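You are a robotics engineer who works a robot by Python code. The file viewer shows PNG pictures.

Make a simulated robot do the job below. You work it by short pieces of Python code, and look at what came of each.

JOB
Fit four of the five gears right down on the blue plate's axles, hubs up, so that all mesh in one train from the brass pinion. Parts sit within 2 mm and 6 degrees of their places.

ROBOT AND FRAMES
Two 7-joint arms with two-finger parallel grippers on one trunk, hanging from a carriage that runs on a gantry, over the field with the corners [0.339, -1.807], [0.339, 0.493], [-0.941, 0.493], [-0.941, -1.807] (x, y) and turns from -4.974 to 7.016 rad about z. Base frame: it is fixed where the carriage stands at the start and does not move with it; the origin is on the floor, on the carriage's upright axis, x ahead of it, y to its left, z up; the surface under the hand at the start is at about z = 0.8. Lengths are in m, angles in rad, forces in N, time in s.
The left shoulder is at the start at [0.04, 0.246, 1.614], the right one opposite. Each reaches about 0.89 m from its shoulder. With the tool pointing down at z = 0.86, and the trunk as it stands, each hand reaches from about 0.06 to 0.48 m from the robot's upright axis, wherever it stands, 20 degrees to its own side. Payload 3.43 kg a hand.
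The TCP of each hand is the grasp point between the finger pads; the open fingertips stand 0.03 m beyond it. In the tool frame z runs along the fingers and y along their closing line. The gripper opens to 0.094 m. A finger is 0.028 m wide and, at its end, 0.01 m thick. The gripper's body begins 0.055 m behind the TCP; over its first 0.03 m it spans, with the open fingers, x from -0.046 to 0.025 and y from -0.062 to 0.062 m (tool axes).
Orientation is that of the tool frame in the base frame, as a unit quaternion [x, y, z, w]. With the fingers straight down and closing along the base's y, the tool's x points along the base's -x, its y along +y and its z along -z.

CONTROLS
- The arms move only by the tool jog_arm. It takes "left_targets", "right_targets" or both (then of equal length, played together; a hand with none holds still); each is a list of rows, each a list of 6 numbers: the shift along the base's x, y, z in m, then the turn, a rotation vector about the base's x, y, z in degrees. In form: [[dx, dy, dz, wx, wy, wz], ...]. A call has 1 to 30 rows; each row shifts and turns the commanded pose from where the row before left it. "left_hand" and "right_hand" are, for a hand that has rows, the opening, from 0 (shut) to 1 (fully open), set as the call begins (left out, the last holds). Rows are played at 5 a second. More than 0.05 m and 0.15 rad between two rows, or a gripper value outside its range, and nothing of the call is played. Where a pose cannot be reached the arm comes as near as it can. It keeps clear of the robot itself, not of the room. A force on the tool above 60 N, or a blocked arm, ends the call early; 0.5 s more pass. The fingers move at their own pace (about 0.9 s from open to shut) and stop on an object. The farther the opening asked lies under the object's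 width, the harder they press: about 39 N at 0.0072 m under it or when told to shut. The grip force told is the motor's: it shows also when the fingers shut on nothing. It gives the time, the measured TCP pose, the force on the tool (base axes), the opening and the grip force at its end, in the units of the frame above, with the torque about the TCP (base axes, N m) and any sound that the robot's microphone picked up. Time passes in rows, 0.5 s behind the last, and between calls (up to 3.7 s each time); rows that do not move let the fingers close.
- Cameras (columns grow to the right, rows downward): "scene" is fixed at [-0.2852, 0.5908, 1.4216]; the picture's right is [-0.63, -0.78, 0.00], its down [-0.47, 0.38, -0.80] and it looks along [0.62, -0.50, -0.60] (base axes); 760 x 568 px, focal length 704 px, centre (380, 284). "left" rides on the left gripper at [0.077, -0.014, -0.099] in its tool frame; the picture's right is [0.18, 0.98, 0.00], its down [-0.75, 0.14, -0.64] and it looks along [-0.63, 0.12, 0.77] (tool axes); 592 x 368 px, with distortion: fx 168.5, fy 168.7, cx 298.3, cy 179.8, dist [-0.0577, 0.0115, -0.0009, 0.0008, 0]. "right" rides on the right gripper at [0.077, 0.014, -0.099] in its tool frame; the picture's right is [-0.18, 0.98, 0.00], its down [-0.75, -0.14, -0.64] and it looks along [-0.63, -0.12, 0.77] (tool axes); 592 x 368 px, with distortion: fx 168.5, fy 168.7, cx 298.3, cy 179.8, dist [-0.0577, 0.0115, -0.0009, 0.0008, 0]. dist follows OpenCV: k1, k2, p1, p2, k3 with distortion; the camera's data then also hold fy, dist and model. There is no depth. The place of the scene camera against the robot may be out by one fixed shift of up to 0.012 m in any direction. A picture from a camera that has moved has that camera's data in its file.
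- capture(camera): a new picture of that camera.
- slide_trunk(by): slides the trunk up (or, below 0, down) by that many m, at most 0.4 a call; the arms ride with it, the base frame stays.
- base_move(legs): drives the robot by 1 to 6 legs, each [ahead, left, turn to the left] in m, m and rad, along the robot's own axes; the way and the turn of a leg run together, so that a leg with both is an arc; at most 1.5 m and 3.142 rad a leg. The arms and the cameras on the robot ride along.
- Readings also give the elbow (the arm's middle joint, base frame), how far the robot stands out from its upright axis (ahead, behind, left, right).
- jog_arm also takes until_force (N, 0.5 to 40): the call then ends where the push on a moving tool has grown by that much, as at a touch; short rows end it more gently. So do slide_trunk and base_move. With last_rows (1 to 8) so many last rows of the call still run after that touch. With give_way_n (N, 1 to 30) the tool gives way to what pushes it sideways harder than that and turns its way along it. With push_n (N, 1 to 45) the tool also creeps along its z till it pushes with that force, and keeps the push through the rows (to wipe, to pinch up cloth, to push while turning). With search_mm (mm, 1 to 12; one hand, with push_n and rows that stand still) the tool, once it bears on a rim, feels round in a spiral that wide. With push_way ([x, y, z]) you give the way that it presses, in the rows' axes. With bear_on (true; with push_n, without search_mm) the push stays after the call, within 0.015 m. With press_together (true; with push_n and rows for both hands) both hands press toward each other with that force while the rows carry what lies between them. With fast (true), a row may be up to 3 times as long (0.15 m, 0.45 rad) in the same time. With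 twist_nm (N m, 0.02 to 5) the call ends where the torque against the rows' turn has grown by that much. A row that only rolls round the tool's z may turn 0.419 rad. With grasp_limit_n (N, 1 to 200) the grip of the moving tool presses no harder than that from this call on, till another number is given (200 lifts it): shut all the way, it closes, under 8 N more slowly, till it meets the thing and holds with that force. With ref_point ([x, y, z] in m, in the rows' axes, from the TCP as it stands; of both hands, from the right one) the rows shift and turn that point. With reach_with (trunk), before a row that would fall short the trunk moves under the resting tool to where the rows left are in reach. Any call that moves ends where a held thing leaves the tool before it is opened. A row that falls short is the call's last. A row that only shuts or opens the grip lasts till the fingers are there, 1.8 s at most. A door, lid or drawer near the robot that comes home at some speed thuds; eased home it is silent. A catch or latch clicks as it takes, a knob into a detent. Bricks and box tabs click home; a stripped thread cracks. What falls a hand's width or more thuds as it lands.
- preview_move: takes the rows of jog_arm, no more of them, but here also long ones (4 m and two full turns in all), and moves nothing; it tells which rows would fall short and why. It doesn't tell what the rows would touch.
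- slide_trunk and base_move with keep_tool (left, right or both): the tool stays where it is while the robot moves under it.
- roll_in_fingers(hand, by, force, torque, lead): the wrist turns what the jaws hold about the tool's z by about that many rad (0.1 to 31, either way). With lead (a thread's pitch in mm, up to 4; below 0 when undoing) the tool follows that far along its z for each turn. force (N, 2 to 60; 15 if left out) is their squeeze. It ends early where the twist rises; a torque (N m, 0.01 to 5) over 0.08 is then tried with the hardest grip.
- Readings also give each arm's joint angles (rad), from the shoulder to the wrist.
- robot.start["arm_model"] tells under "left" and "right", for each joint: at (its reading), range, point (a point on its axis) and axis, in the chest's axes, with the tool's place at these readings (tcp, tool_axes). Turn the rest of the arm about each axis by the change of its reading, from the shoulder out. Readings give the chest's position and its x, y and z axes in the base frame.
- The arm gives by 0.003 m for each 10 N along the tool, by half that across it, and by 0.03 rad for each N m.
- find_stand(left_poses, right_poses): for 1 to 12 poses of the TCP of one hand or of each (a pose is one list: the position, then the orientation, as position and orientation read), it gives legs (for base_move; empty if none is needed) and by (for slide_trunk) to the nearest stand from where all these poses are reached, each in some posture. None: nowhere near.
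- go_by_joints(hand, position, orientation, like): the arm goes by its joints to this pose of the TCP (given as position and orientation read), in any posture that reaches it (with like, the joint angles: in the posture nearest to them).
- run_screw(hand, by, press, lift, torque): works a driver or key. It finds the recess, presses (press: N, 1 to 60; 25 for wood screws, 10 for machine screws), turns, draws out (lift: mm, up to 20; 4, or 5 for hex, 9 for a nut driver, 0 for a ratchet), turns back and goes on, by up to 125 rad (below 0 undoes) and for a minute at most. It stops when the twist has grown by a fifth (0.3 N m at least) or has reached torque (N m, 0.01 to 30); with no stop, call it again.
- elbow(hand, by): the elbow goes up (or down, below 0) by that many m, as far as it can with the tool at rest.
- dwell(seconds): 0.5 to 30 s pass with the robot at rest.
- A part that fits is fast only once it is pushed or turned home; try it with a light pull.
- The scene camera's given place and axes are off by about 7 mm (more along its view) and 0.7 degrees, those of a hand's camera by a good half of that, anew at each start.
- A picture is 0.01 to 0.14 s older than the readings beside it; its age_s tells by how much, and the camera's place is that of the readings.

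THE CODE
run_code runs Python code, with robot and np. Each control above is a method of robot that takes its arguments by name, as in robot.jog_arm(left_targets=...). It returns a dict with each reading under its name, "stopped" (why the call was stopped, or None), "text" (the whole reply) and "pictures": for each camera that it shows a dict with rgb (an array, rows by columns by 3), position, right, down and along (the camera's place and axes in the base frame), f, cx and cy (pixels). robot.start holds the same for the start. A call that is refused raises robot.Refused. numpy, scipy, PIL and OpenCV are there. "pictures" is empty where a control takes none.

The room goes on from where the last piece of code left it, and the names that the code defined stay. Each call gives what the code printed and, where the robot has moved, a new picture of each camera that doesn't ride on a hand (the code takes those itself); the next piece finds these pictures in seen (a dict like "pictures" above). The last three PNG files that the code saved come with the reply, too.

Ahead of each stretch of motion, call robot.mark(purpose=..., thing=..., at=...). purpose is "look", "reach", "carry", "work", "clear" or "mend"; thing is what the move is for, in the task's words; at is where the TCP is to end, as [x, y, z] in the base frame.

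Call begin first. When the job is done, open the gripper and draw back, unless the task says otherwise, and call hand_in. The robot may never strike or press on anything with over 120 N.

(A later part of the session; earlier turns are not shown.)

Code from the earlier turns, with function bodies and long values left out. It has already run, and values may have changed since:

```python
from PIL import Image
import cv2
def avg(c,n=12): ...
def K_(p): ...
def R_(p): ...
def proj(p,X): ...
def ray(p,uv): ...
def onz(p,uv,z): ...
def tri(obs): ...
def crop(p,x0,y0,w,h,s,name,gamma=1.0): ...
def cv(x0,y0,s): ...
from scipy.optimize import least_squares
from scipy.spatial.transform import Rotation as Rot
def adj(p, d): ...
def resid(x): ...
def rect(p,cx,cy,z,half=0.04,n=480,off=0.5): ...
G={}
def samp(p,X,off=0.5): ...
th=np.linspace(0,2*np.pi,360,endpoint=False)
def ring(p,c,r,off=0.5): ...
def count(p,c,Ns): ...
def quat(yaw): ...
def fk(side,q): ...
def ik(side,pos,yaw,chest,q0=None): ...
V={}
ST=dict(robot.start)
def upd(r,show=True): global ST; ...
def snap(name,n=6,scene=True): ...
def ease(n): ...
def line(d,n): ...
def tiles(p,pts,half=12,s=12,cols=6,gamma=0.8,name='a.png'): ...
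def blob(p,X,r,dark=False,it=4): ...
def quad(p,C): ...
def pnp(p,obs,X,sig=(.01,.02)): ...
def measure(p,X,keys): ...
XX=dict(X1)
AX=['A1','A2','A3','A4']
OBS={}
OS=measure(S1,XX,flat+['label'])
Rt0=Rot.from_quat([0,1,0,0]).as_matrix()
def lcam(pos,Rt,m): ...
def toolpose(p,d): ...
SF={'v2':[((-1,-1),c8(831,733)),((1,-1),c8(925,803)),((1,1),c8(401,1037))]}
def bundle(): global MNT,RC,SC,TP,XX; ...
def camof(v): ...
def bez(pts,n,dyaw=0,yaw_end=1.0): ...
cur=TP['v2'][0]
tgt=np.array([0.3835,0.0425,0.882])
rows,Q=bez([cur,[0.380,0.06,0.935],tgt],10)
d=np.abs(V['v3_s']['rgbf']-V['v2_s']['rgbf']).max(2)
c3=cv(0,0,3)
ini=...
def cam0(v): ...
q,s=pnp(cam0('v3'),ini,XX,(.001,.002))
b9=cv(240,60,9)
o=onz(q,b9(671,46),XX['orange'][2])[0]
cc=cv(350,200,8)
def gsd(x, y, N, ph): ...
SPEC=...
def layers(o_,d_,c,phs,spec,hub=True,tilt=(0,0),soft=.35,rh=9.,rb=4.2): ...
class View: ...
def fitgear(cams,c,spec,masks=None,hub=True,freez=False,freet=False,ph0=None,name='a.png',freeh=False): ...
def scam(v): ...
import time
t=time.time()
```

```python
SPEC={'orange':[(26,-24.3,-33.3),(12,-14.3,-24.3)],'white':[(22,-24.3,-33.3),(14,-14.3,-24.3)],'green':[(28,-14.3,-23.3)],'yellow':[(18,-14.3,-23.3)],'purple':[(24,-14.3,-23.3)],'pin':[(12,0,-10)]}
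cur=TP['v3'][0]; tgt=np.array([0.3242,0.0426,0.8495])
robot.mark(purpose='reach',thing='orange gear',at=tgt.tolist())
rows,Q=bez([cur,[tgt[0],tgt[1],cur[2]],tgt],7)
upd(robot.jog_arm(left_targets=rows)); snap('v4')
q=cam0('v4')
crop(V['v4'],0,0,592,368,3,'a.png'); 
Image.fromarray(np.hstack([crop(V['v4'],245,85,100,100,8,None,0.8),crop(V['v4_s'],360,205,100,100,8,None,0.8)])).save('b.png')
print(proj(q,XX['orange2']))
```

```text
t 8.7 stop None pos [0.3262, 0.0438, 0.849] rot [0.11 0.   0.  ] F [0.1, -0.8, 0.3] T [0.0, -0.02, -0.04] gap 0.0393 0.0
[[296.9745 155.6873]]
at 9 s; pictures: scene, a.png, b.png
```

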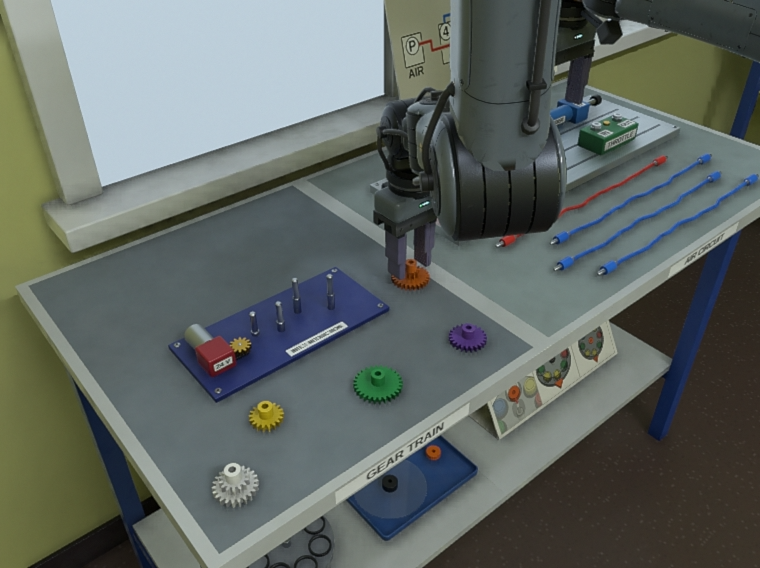

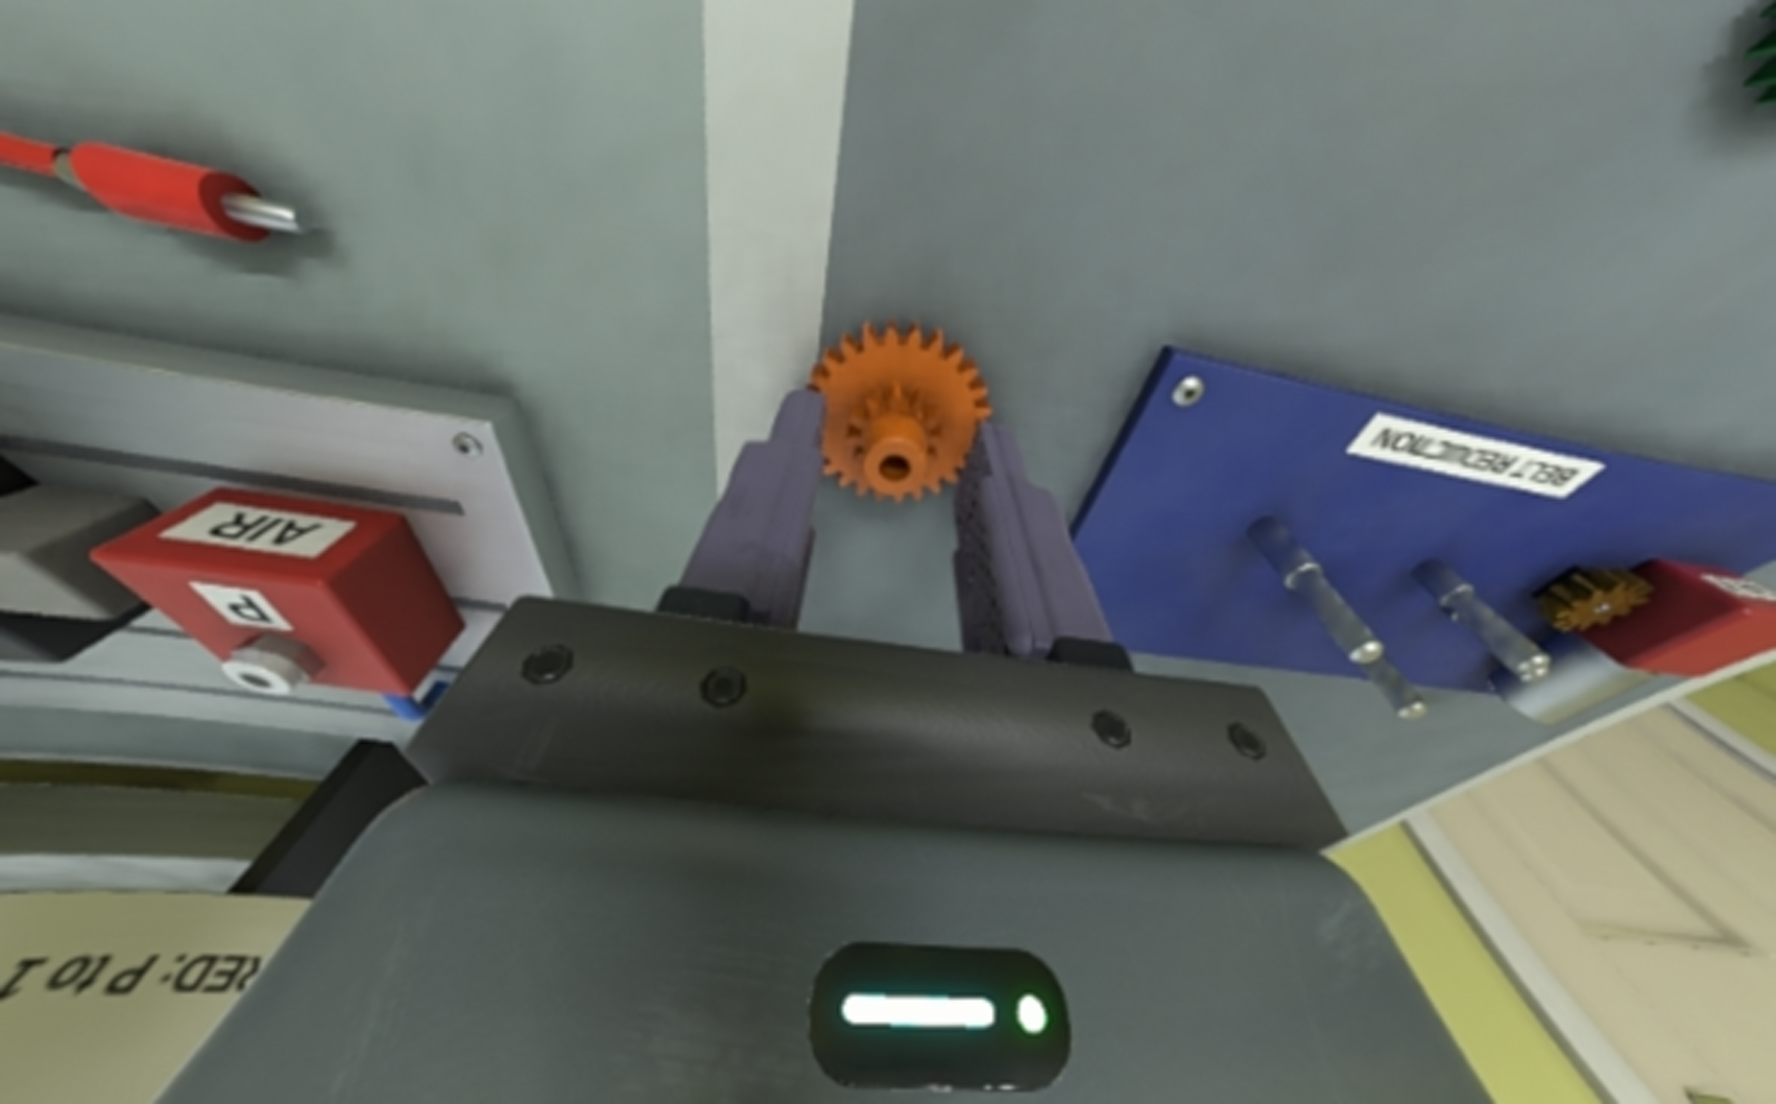

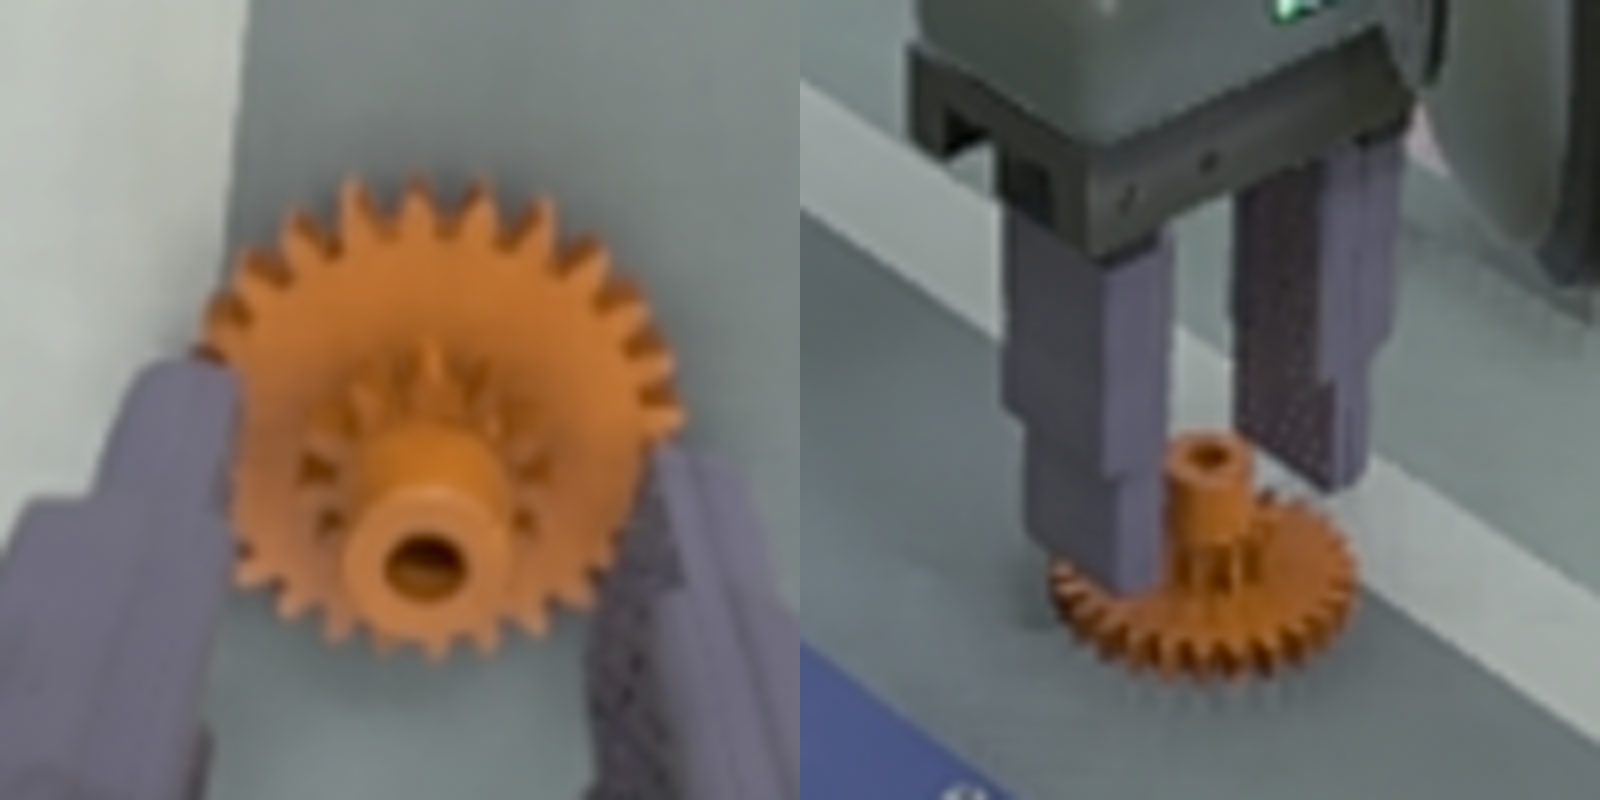

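```python
upd(robot.jog_arm(left_targets=[[0]*6],left_hand=0.0)); snap('v5')
def loc(v,keys,extra={},show=None):
    q=cam0(v)
    for i in range(2):
        o=measure(q,XX,keys); o.update(extra)
        q,s=pnp(cam0(v),o,XX,(.001,.001))
    print(v,'pnp',s.x,{k:(proj(q,XX[k])[0]-o[k]).round(1).tolist() for k in o})
    if show: tiles(V[v],o,name=show,cols=7,half=10)
    return o
OBS['v4']=loc('v4',['sNR','label','orange2'],{'pin':c3(1602,608)},show='c.png')
OBS['v5']=loc('v5',['sNR','label'])
Image.fromarray(np.hstack([crop(V['v5'],245,85,100,100,8,None,0.8),crop(V['v5_s'],360,205,100,100,8,None,0.8)])).save('b.png')
def fingermask(cam,pos,Rt,gap,pad=1):
    m=np.zeros(cam['rgb'].shape[:2],np.uint8)
    for sy in(-1,1):
        for (xa,xb,t,za,zb) in[(-.0145,.0145,.0105,.005,.0305),(-.016,.016,.0165,-.06,.008)]:
            pts=np.array([[x,sy*(gap/2+y),z] for x in(xa,xb) for y in(0,t) for z in(za,zb)])
            uv=proj(cam,pos+pts@Rt.T)-.5; cv2.fillConvexPoly(m,cv2.convexHull(np.round(uv).astype(np.int32)),1)
    return cv2.dilate(m,np.ones((2*pad+1,)*2,np.uint8))==0
bundle()
def held(v,kind,c=None,scene=True,**kw):
    pos,Rt=TP[v]; cams=[camof(v)]+([scam(v)] if scene else [])
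    if c is None: c=pos+Rt@HOLD
    g=fitgear(cams,c,SPEC[kind],masks=[fingermask(k,pos,Rt,V[v]['gap']) for k in cams],**kw)
    h=Rt.T@(g[0]-pos); print('in tool mm',(h*1e3).round(2)); return g,h
g4,_=held('v4','orange',XX['orange2'],ph0=[-.7,10.6],freez=True,name=None)
g5,HOLD=held('v5','orange',XX['orange2'],ph0=[-.7,10.6],freez=True,freet=True)
```

```text
t 9.6 stop None pos [0.3241, 0.044, 0.8486] rot [0. 0. 0.] F [-0.2, -0.7, 1.5] T [-0.04, 0.0, 0.01] gap 0.0158 38.6
v4 pnp [-0.001  -0.0004 -0.0005  0.0001 -0.      0.0014] {'sNR': [0.1, -0.2], 'l1': [-0.1, 0.0], 'l2': [-0.1, -0.0], 'l3': [-0.0, -0.0], 'l4': [0.0, -0.0], 'orange2': [-0.1, 0.3], 'pin': [0.4, -0.0]}
v5 pnp [-0.0007  0.001  -0.      0.0001 -0.0002 -0.    ] {'sNR': [0.1, -0.0], 'l1': [0.0, 0.0], 'l2': [0.1, -0.0], 'l3': [-0.1, 0.0], 'l4': [-0.1, 0.1]}
cost 35.36324585267096 267 105 
scene [-0.0102  0.0063  0.0019  0.0029 -0.0058 -0.0072] 
mount [-0.0067  0.002   0.0065  0.0057  0.0061  0.0062  0.334   0.1004] sd [0.0005 0.0005 0.0006 0.0024 0.0016 0.0015 0.4088 0.4369] w 0.013415981433224176
v1 [-0.0003 -0.0001  0.0003  0.      0.0001 -0.0005]
v2 [ 0.0006  0.0001  0.0001 -0.0001 -0.0004  0.    ]
v0 [-0.0003 -0.0004 -0.0003 -0.0001  0.0003 -0.0004]
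v3 [-0.0002  0.0009 -0.0004 -0.0001  0.      0.0001]
v4 [-0.0005 -0.0005 -0.0002 -0.0003 -0.0002  0.0007]
v5 [ 0.0008 -0.      0.0005  0.0003 -0.     -0.    ]
A1 [0.357  0.2843 0.8412] [0.0006 0.0005 0.0007]
A2 [0.3426 0.2536 0.8509] [0.0005 0.0004 0.0007]
A3 [0.3603 0.2157 0.8606] [0.0005 0.0004 0.0006]
A4 [0.3373 0.1762 0.8606] [0.0005 0.0004 0.0006]
l1 [0.3049 0.2727 0.8073] [0.0006 0.0005 0.0006]
l2 [0.2915 0.2727 0.8073] [0.0006 0.0005 0.0006]
l3 [0.2914 0.182  0.8073] [0.0005 0.0004 0.0006]
l4 [0.3048 0.1824 0.8073] [0.0005 0.0004 0.0006]
orange [0.3837 0.0415 0.8307] [0.0006 0.0007 0.0008]
orange2 [0.324  0.0431 0.8302] [0.0005 0.0005 0.0007]
pin [0.338  0.317  0.8211] [0.0006 0.0005 0.0006]
sFL [0.4024 0.3728 0.8076] [0.0008 0.0006 0.0006]
sFR [0.4031 0.1216 0.8075] [0.0006 0.0005 0.0006]
sNL [0.2967 0.373  0.8076] [0.0007 0.0005 0.0006]
sNR [0.2969 0.1217 0.8076] [0.0005 0.0004 0.0006]
yellow [0.2292 0.3492 0.821 ] [0.0007 0.0006 0.0009]
[np.float64(37.86), np.float64(33.85), np.float64(41.84), np.float64(45.74)]
centre [0.3241 0.0432 0.8307] phase [-0.74 10.14] tilt [0. 0.] rms 8.24 
in tool mm [ 1.58 -0.11 18.11]
centre [0.3218 0.0432 0.8333] phase [-0.8  22.69] tilt [ 2.22 -4.15] rms 10.4 
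in tool mm [ 3.07 -0.85 15.77]
at 10 s; pictures: scene, c.png, b.png, a.png
```

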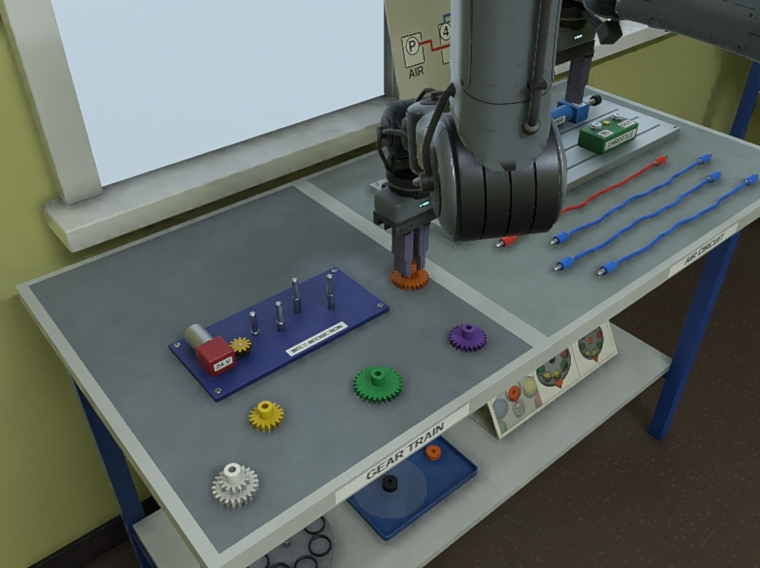

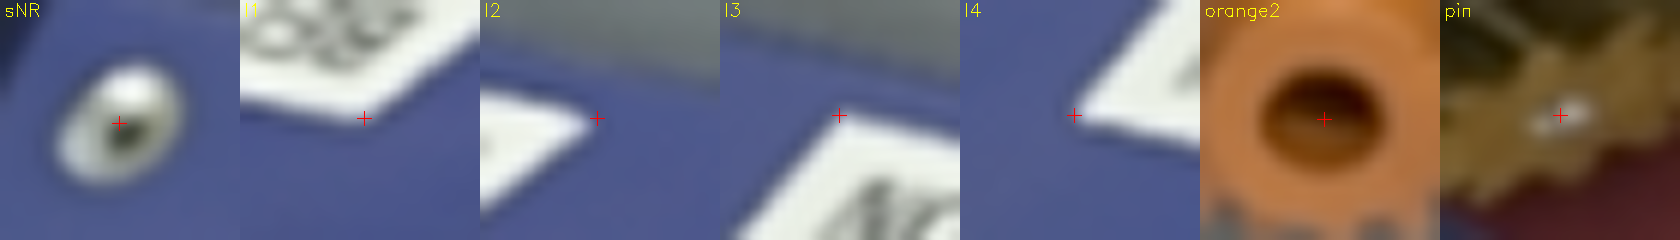

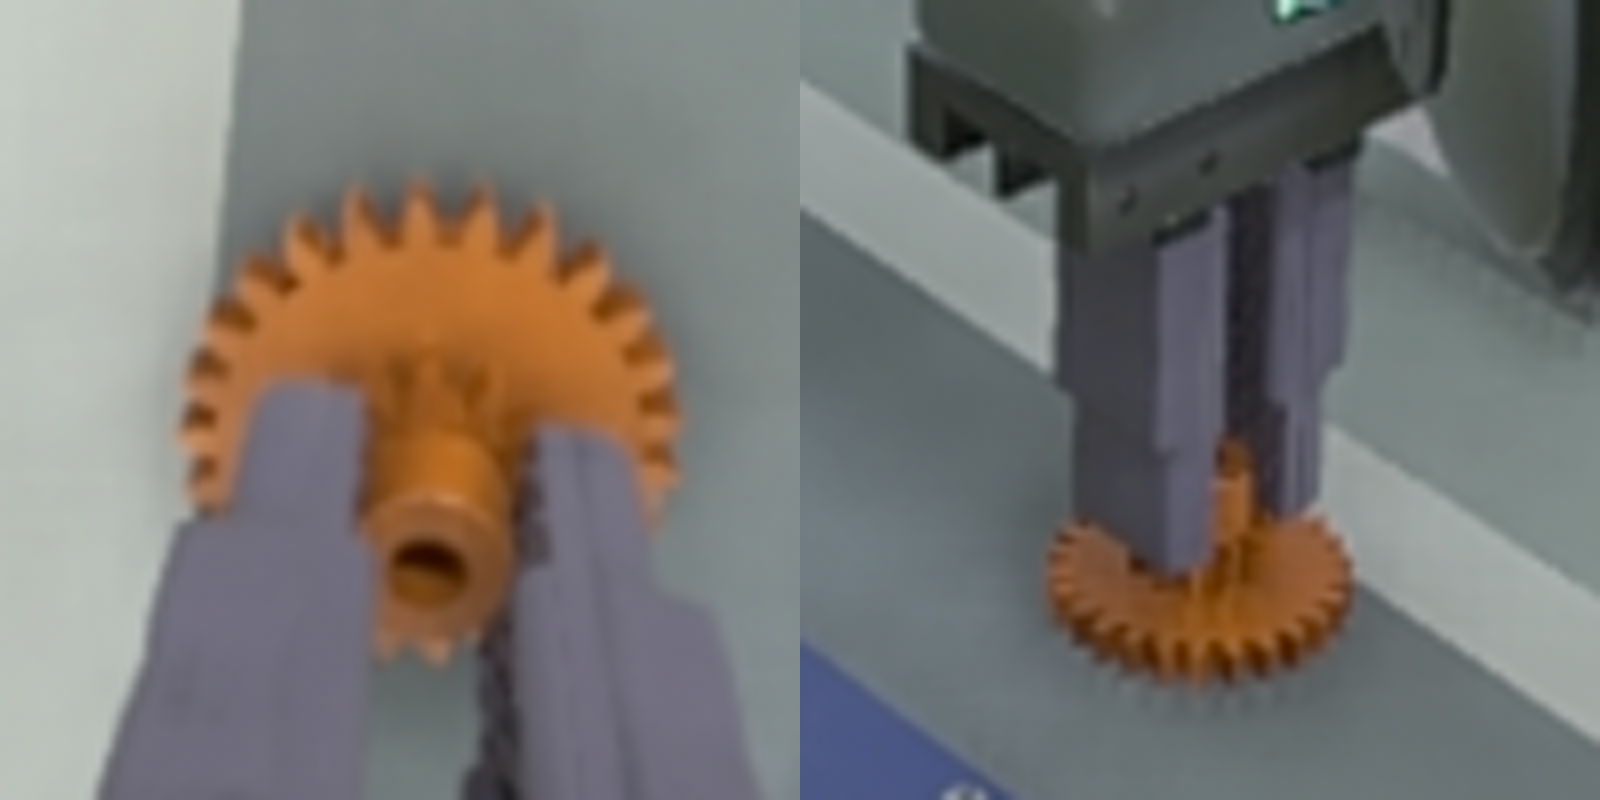

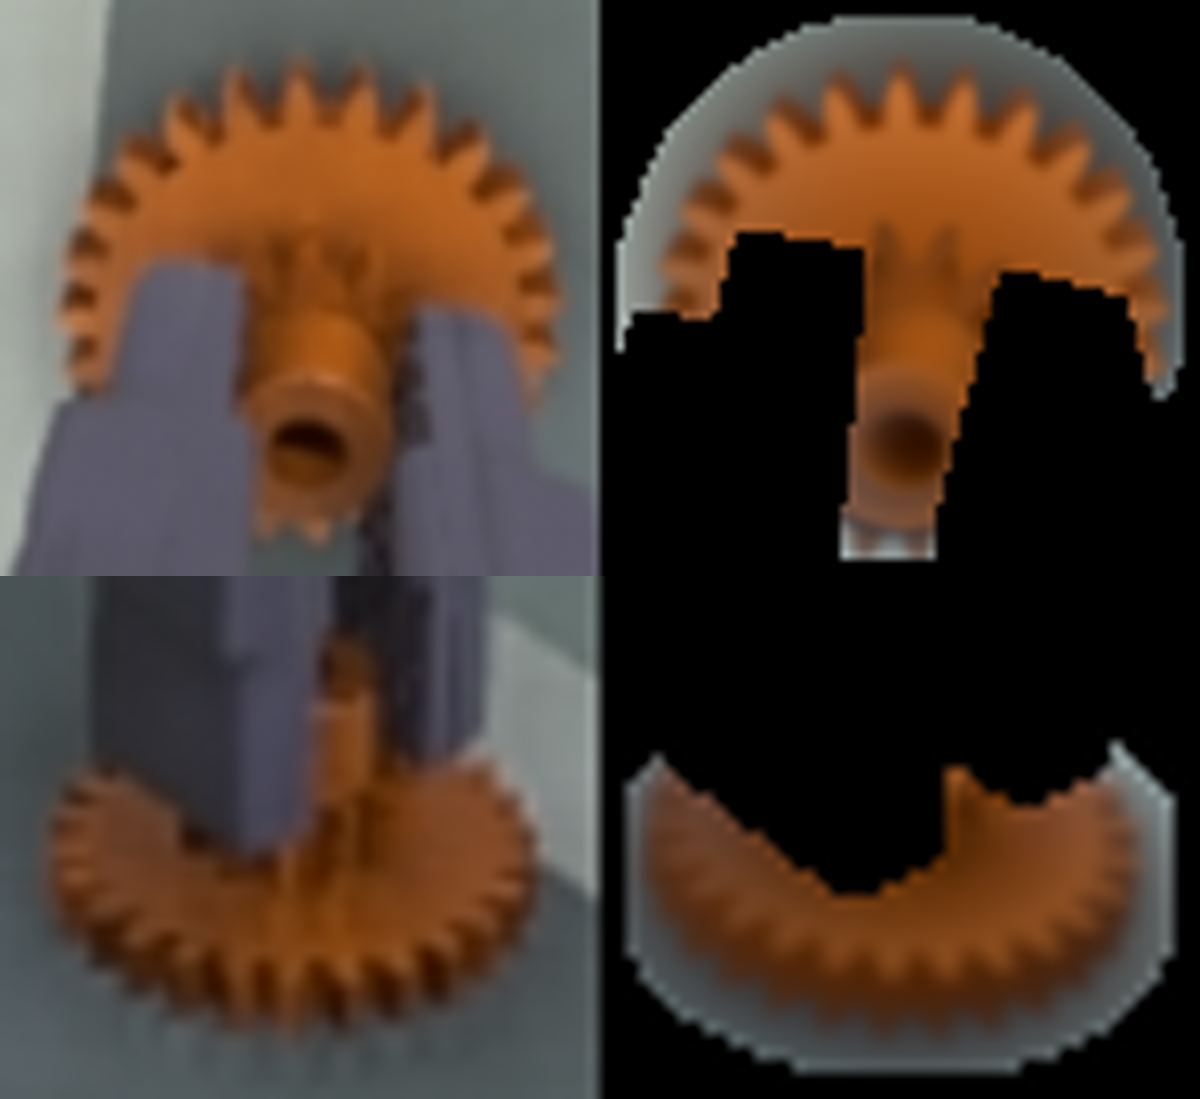

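```python
g5,HOLD=held('v5','orange',TP['v5'][0]+TP['v5'][1]@np.array([.0015,0,.0182]),ph0=[-.7,10.3],scene=False,name=None)
def meshphase(Pa,Na,pha,Pb,Nb):
    t=np.degrees(np.arctan2(Pb[1]-Pa[1],Pb[0]-Pa[0])); ua=(t-pha)*Na/360
    return (t+180-(0.5-ua)*360/Nb)%(360/Nb)
def wrap(a,N): p=360/N; return (a+p/2)%p-p/2
def yawof(Rt): return Rot.from_matrix(Rt@Rt0.T).as_rotvec(degrees=True)[2]
def Ry(y): return Rot.from_quat(quat(y)).as_matrix()
want=meshphase(XX['pin'],12,0.0,XX['A1'],26); dy=wrap(want-g5[1][0],26); print(want,dy)
OBST=[(XX[k][:2],.005,XX[k][2]+.002) for k in AX]+[(np.array([.345,.347]),.035,.842)]
def clear(Q,rad,below):
    Qd=np.vstack([np.linspace(Q[i],Q[i+1],10) for i in range(len(Q)-1)]); out=[]
    for c,r,z in OBST:
        out.append(round(1e3*np.min(np.maximum(np.linalg.norm(Qd[:,:2]-c,axis=1)-r-rad,Qd[:,2]-below-z)),1))
    return np.array(out)
cur=TP['v5'][0]; yw=yawof(TP['v5'][1])+dy
tgt=XX['A1']-Ry(yw)@HOLD; tgt[2]=0.913
rows,Q=bez([cur,cur+[0,0,.125],[.34,.15,.95],tgt+[0,0,.04],tgt],14,dy,0.8); print(Q,clear(Q,.028,.053))
pv=robot.preview_move(left_targets=rows+[[0,0,-.055,0,0,0]])['text']; print(pv)
assert clear(Q,.028,.053).min()>5 and 'short' not in pv
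robot.mark(purpose='carry',thing='orange gear to the first axle',at=[float(tgt[0]),float(tgt[1]),0.862])
upd(robot.jog_arm(left_targets=rows)); snap('v6'); print(tgt)
crop(V['v6'],0,0,592,368,3,'a.png'); 
Image.fromarray(np.hstack([crop(V['v6'],245,85,100,100,8,None,0.8),crop(V['v6_s'],205,260,100,100,8,None,0.8)])).save('b.png')
```

```text
centre [0.3241 0.0441 0.8309] phase [-1.07  9.89] tilt [0. 0.] rms 11.18 
in tool mm [ 0.8   0.13 18.2 ]
2.6174503397819393 3.6873187331960224
[[0.3249 0.044  0.8491]
 [0.3249 0.044  0.8537]
 [0.325  0.0448 0.8665]
 [0.3255 0.0484 0.8858]
 [0.327  0.0587 0.9086]
 [0.3299 0.0794 0.9288]
 [0.3339 0.1084 0.9413]
 [0.3384 0.1409 0.9471]
 [0.3429 0.1739 0.9483]
 [0.3472 0.2056 0.9464]
 [0.3511 0.2343 0.9423]
 [0.3544 0.2584 0.9361]
 [0.3567 0.2758 0.9274]
 [0.3577 0.2835 0.9175]
 [0.3578 0.2842 0.913 ]] [16.8  7.1 17.6 26.8 18. ]
every row is in reach
t 12.9 stop None pos [0.3561, 0.2841, 0.9144] rot [ 0.   -0.23  3.55] F [-0.2, 0.0, -0.4] T [0.04, -0.05, 0.03] gap 0.0158 39.0
[0.3578 0.2842 0.913 ]
at 13 s; pictures: scene, a.png, b.png
```

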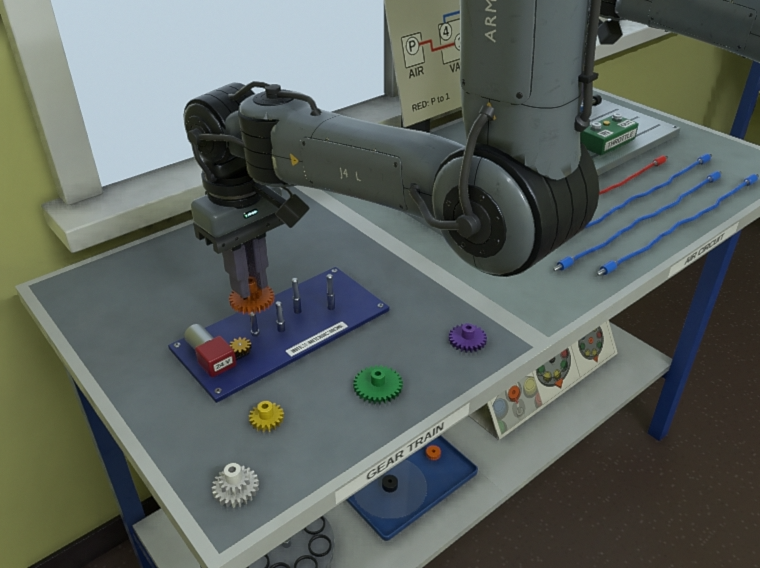

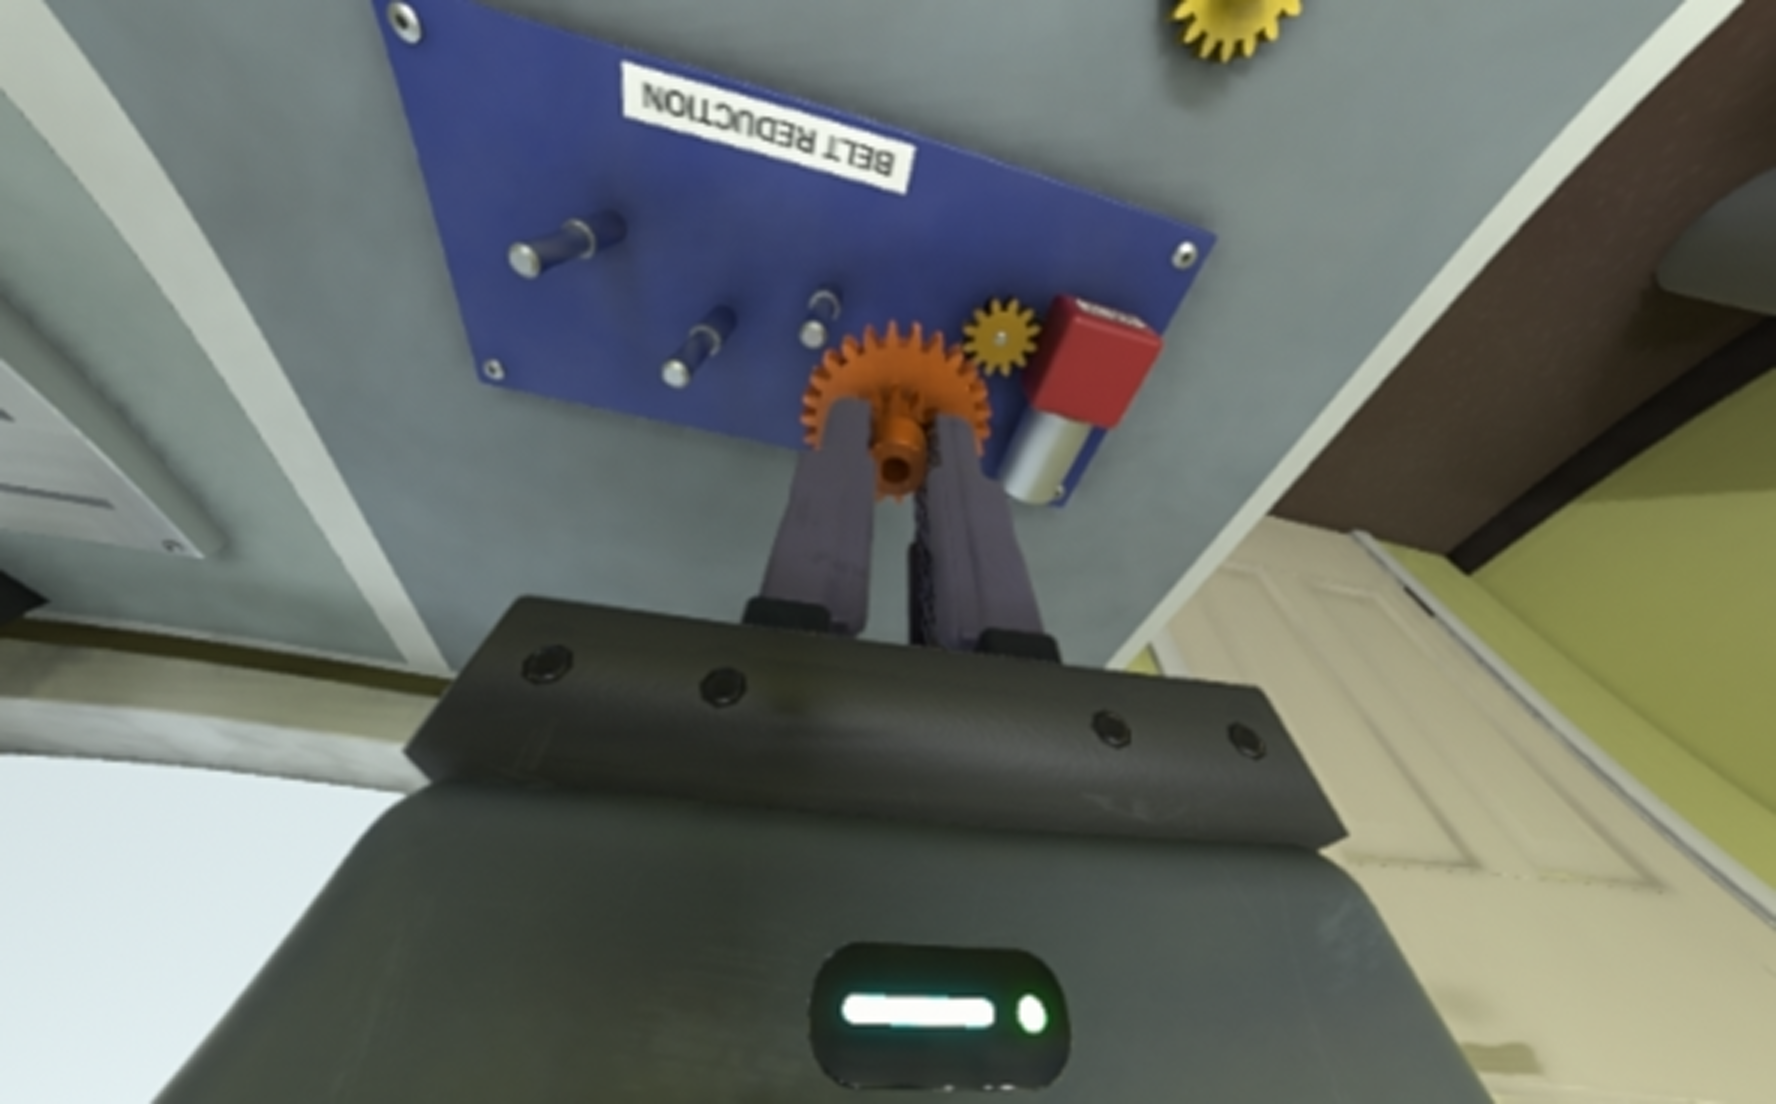

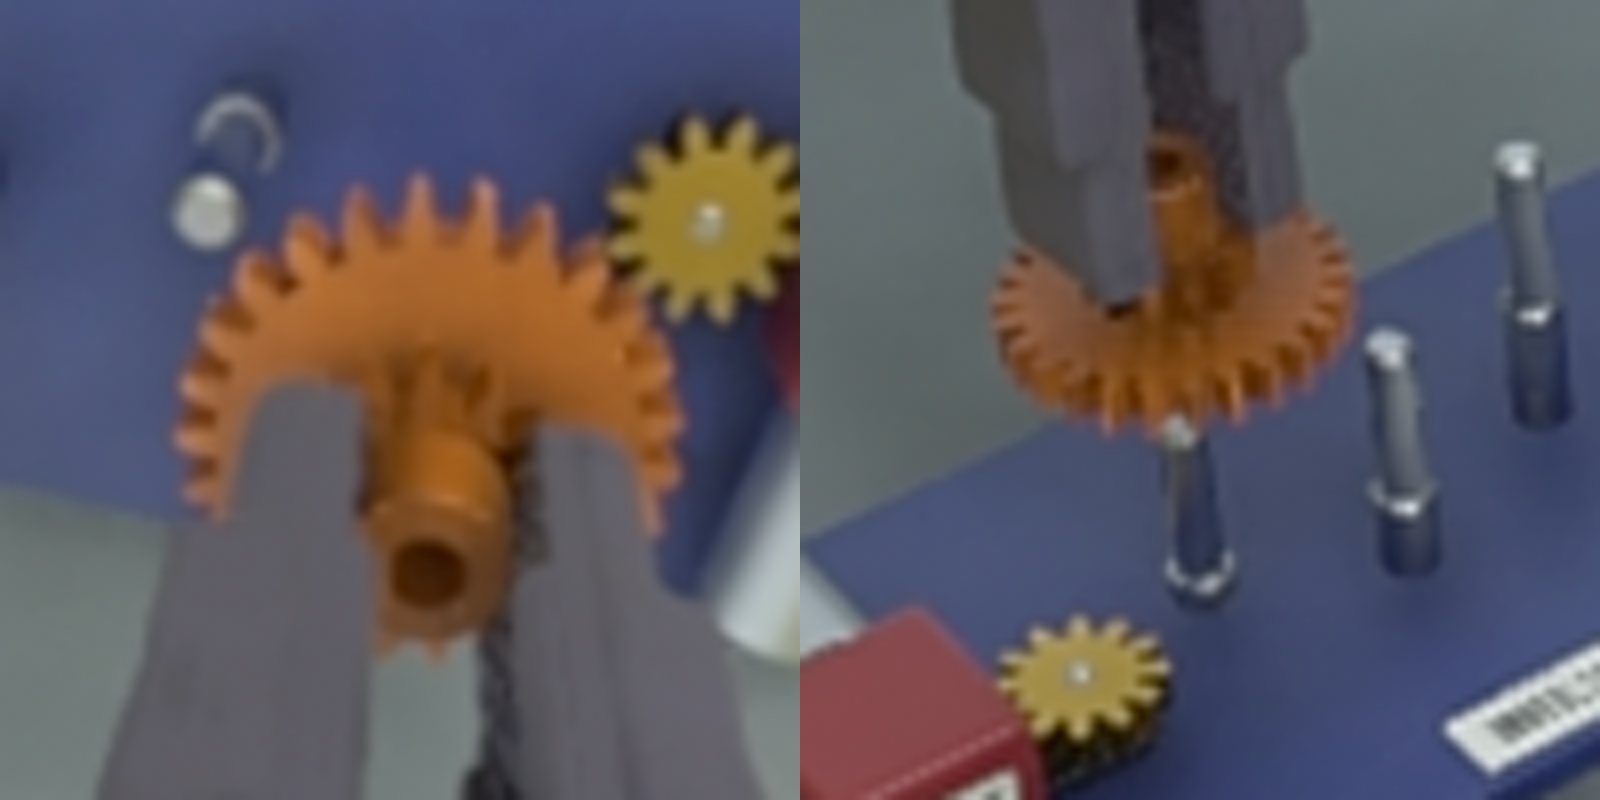

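```python
OBS['v6']=loc('v6',['A2','A3','A4','sNR','sNL','sFR','label'],{'pin':cv(245,85,8)(709,224)})
import io,contextlib
def qbundle():
    with contextlib.redirect_stdout(io.StringIO()) as f: bundle()
    print('\n'.join(l for l in f.getvalue().split('\n') if l[:2] in('co','mo','A1','A2','A3','A4','pi') or l.startswith(list(OBS)[-1])))
qbundle()
print(TP['v6'][0],Rot.from_matrix(TP['v6'][1]@Rt0.T).as_rotvec(degrees=True))
g,h=held('v6','orange',ph0=[2.6,13.8],scene=False,name=None); print('off',(g[0]-XX['A1'])*1e3)
g,h=held('v6','orange',ph0=[2.6,13.8],scene=False,freez=True,name=None); print('off',(g[0]-XX['A1'])*1e3)
g6,h6=held('v6','orange',ph0=[2.6,13.8],freez=True); print('off',(g6[0]-XX['A1'])*1e3)
print('hole',tri([(camof('v6'),cv(245,85,8)(428,573)),(SC,cv(205,260,8)(1162-800,160))]))
```

```text
v6 pnp [-0.001  -0.0003  0.001  -0.0004  0.0009 -0.0007] {'A2': [-0.0, 0.1], 'A3': [0.1, -0.1], 'A4': [0.2, -0.0], 'sNR': [-0.0, -0.1], 'sNL': [0.0, 0.1], 'sFR': [0.1, -0.2], 'l1': [0.0, 0.1], 'l2': [0.0, 0.1], 'l3': [-0.2, 0.0], 'l4': [-0.2, 0.0], 'pin': [-0.1, -0.0]}
cost 40.273843153487846 295 111 
mount [-0.0067  0.0019  0.0064  0.0049  0.0057  0.0064  0.2487  0.0585] sd [0.0005 0.0004 0.0006 0.0023 0.0015 0.0014 0.3993 0.4345] w 0.01342249843376351
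v6 [ 0.0004 -0.0008 -0.0008 -0.0002  0.0001 -0.0008]
A1 [0.3568 0.2845 0.8413] [0.0006 0.0004 0.0007]
A2 [0.3424 0.2538 0.851 ] [0.0005 0.0004 0.0007]
A3 [0.3602 0.2159 0.8607] [0.0005 0.0004 0.0006]
A4 [0.3372 0.1763 0.8607] [0.0005 0.0004 0.0006]
pin [0.3377 0.3173 0.8212] [0.0006 0.0005 0.0006]
[0.3565 0.2833 0.9136] [-0.0096 -0.2224  3.5035]
centre [0.3559 0.2832 0.8954] phase [ 2.27 13.34] tilt [0. 0.] rms 11.26 
in tool mm [ 0.74 -0.02 18.2 ]
off [-0.9335 -1.2588 54.1521]
centre [0.3557 0.2832 0.8957] phase [ 2.3  13.24] tilt [0. 0.] rms 11.25 
in tool mm [ 0.88 -0.04 17.89]
off [-1.075  -1.2845 54.462 ]
centre [0.3557 0.2832 0.8957] phase [ 2.39 13.29] tilt [0. 0.] rms 10.53 
in tool mm [ 0.9  -0.02 17.94]
off [-1.1023 -1.2639 54.4159]
hole (array([0.3541, 0.2829, 0.8964]), [array([-0.1804, -0.488 ]), array([-0.2811, -0.1628])])
at 13 s; pictures: a.png
```

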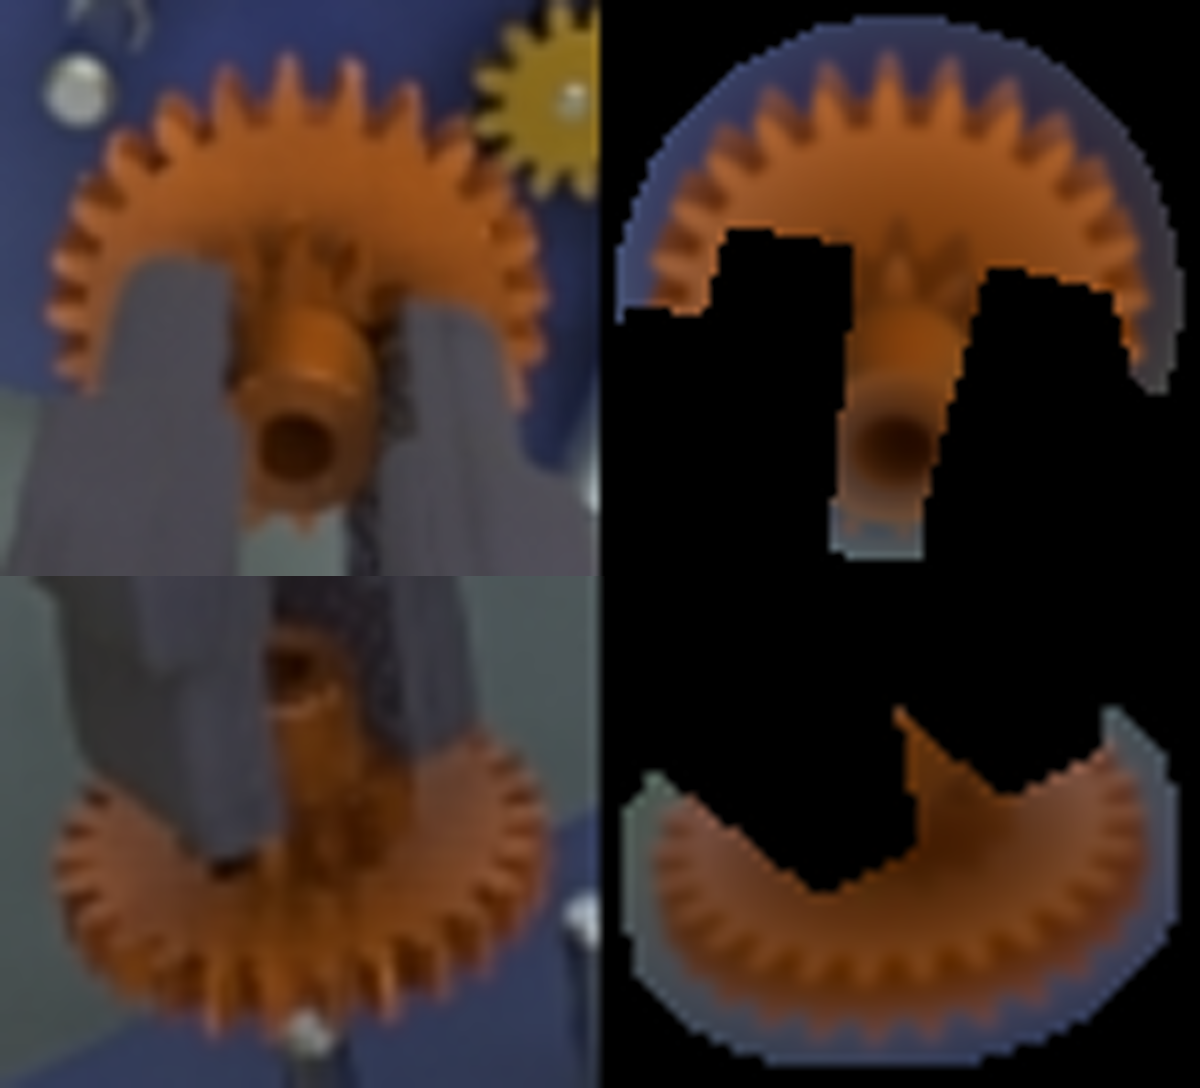

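```python
HOLD=h6.copy()
def locate(v,keys,extra={},show=None):
    q=cam0(v)
    for i in range(3):
        o=measure(q,XX,keys); o.update(extra)
        f=lambda d: np.r_[((proj(lcam(*toolpose(V[v],d),MNT),[XX[k] for k in o])-np.array(list(o.values())))/.15).ravel(),d[:3]/.0008,d[3:]/.001]
        s=least_squares(f,np.zeros(6),x_scale=.001,loss='soft_l1'); TP[v]=toolpose(V[v],s.x); q=camof(v)
    print(v,'tcp',TP[v][0].round(5),'rot',Rot.from_matrix(TP[v][1]@Rt0.T).as_rotvec(degrees=True).round(2),'d',(s.x*1e3).round(1),{k:(proj(q,XX[k])[0]-o[k]).round(1).tolist() for k in o})
    if show: tiles(V[v],o,name=show,cols=7,half=10)
    return o
KEYS=['A3','A4','sNR','sNL','sFR','label']
snap('v6b'); locate('v6b',KEYS+['A2'])
pos,Rt=TP['v6b']; off=(pos+Rt@(HOLD+[0,0,.033]))-XX['A1']; print(off*1e3)
tgt=pos-off+[0,0,.005]
rows,Q=bez([pos,[tgt[0],tgt[1],pos[2]-.003],tgt],4,0.25,0.6); print(Q)
upd(robot.jog_arm(left_targets=rows)); snap('v7'); OBS['v7']=locate('v7',KEYS)
pos,Rt=TP['v7']; off=(pos+Rt@(HOLD+[0,0,.033]))-XX['A1']; print('off',off*1e3)
def two(v,sx,sy,name='b.png'):
    Image.fromarray(np.hstack([crop(V[v],240,80,120,120,7,None,0.8),crop(V[v+'_s'],sx,sy,120,120,7,None,0.8)])).save(name)
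two('v7',200,255)
```

```text
v6b tcp [0.3566 0.2833 0.9136] rot [-0.01 -0.21  3.49] d [ 0.5 -0.8 -0.8 -0.1  0.3 -1. ] {'A3': [0.0, -0.1], 'A4': [0.1, -0.0], 'sNR': [-0.0, -0.1], 'sNL': [-0.0, 0.0], 'sFR': [0.0, -0.1], 'l1': [0.0, 0.1], 'l2': [0.0, 0.0], 'l3': [-0.1, 0.0], 'l4': [-0.1, 0.0], 'A2': [-0.0, 0.1]}
[-0.9474 -1.2677 21.3918]
[[0.3566 0.2833 0.9136]
 [0.357  0.2839 0.9111]
 [0.3574 0.2844 0.9055]
 [0.3575 0.2846 0.8998]
 [0.3575 0.2846 0.8972]]
t 14.0 stop None pos [0.3585, 0.2845, 0.8961] rot [-0.11 -0.23  3.9 ] F [0.2, 0.5, -0.4] T [-0.01, 0.0, -0.01] gap 0.0158 38.9
v7 tcp [0.358  0.2842 0.8963] rot [-0.07 -0.23  3.97] d [-0.5 -0.3  0.2  0.7  0.1  1.2] {'A3': [-0.0, -0.2], 'A4': [-0.0, -0.2], 'sNR': [-0.2, 1.5], 'sNL': [0.1, -0.1], 'sFR': [0.3, -0.2], 'l1': [0.1, 0.1], 'l2': [0.1, 0.1], 'l3': [-0.1, -0.0], 'l4': [-0.1, 0.1]}
off [ 0.5255 -0.3996  4.0938]
at 14 s; pictures: scene, b.png
```

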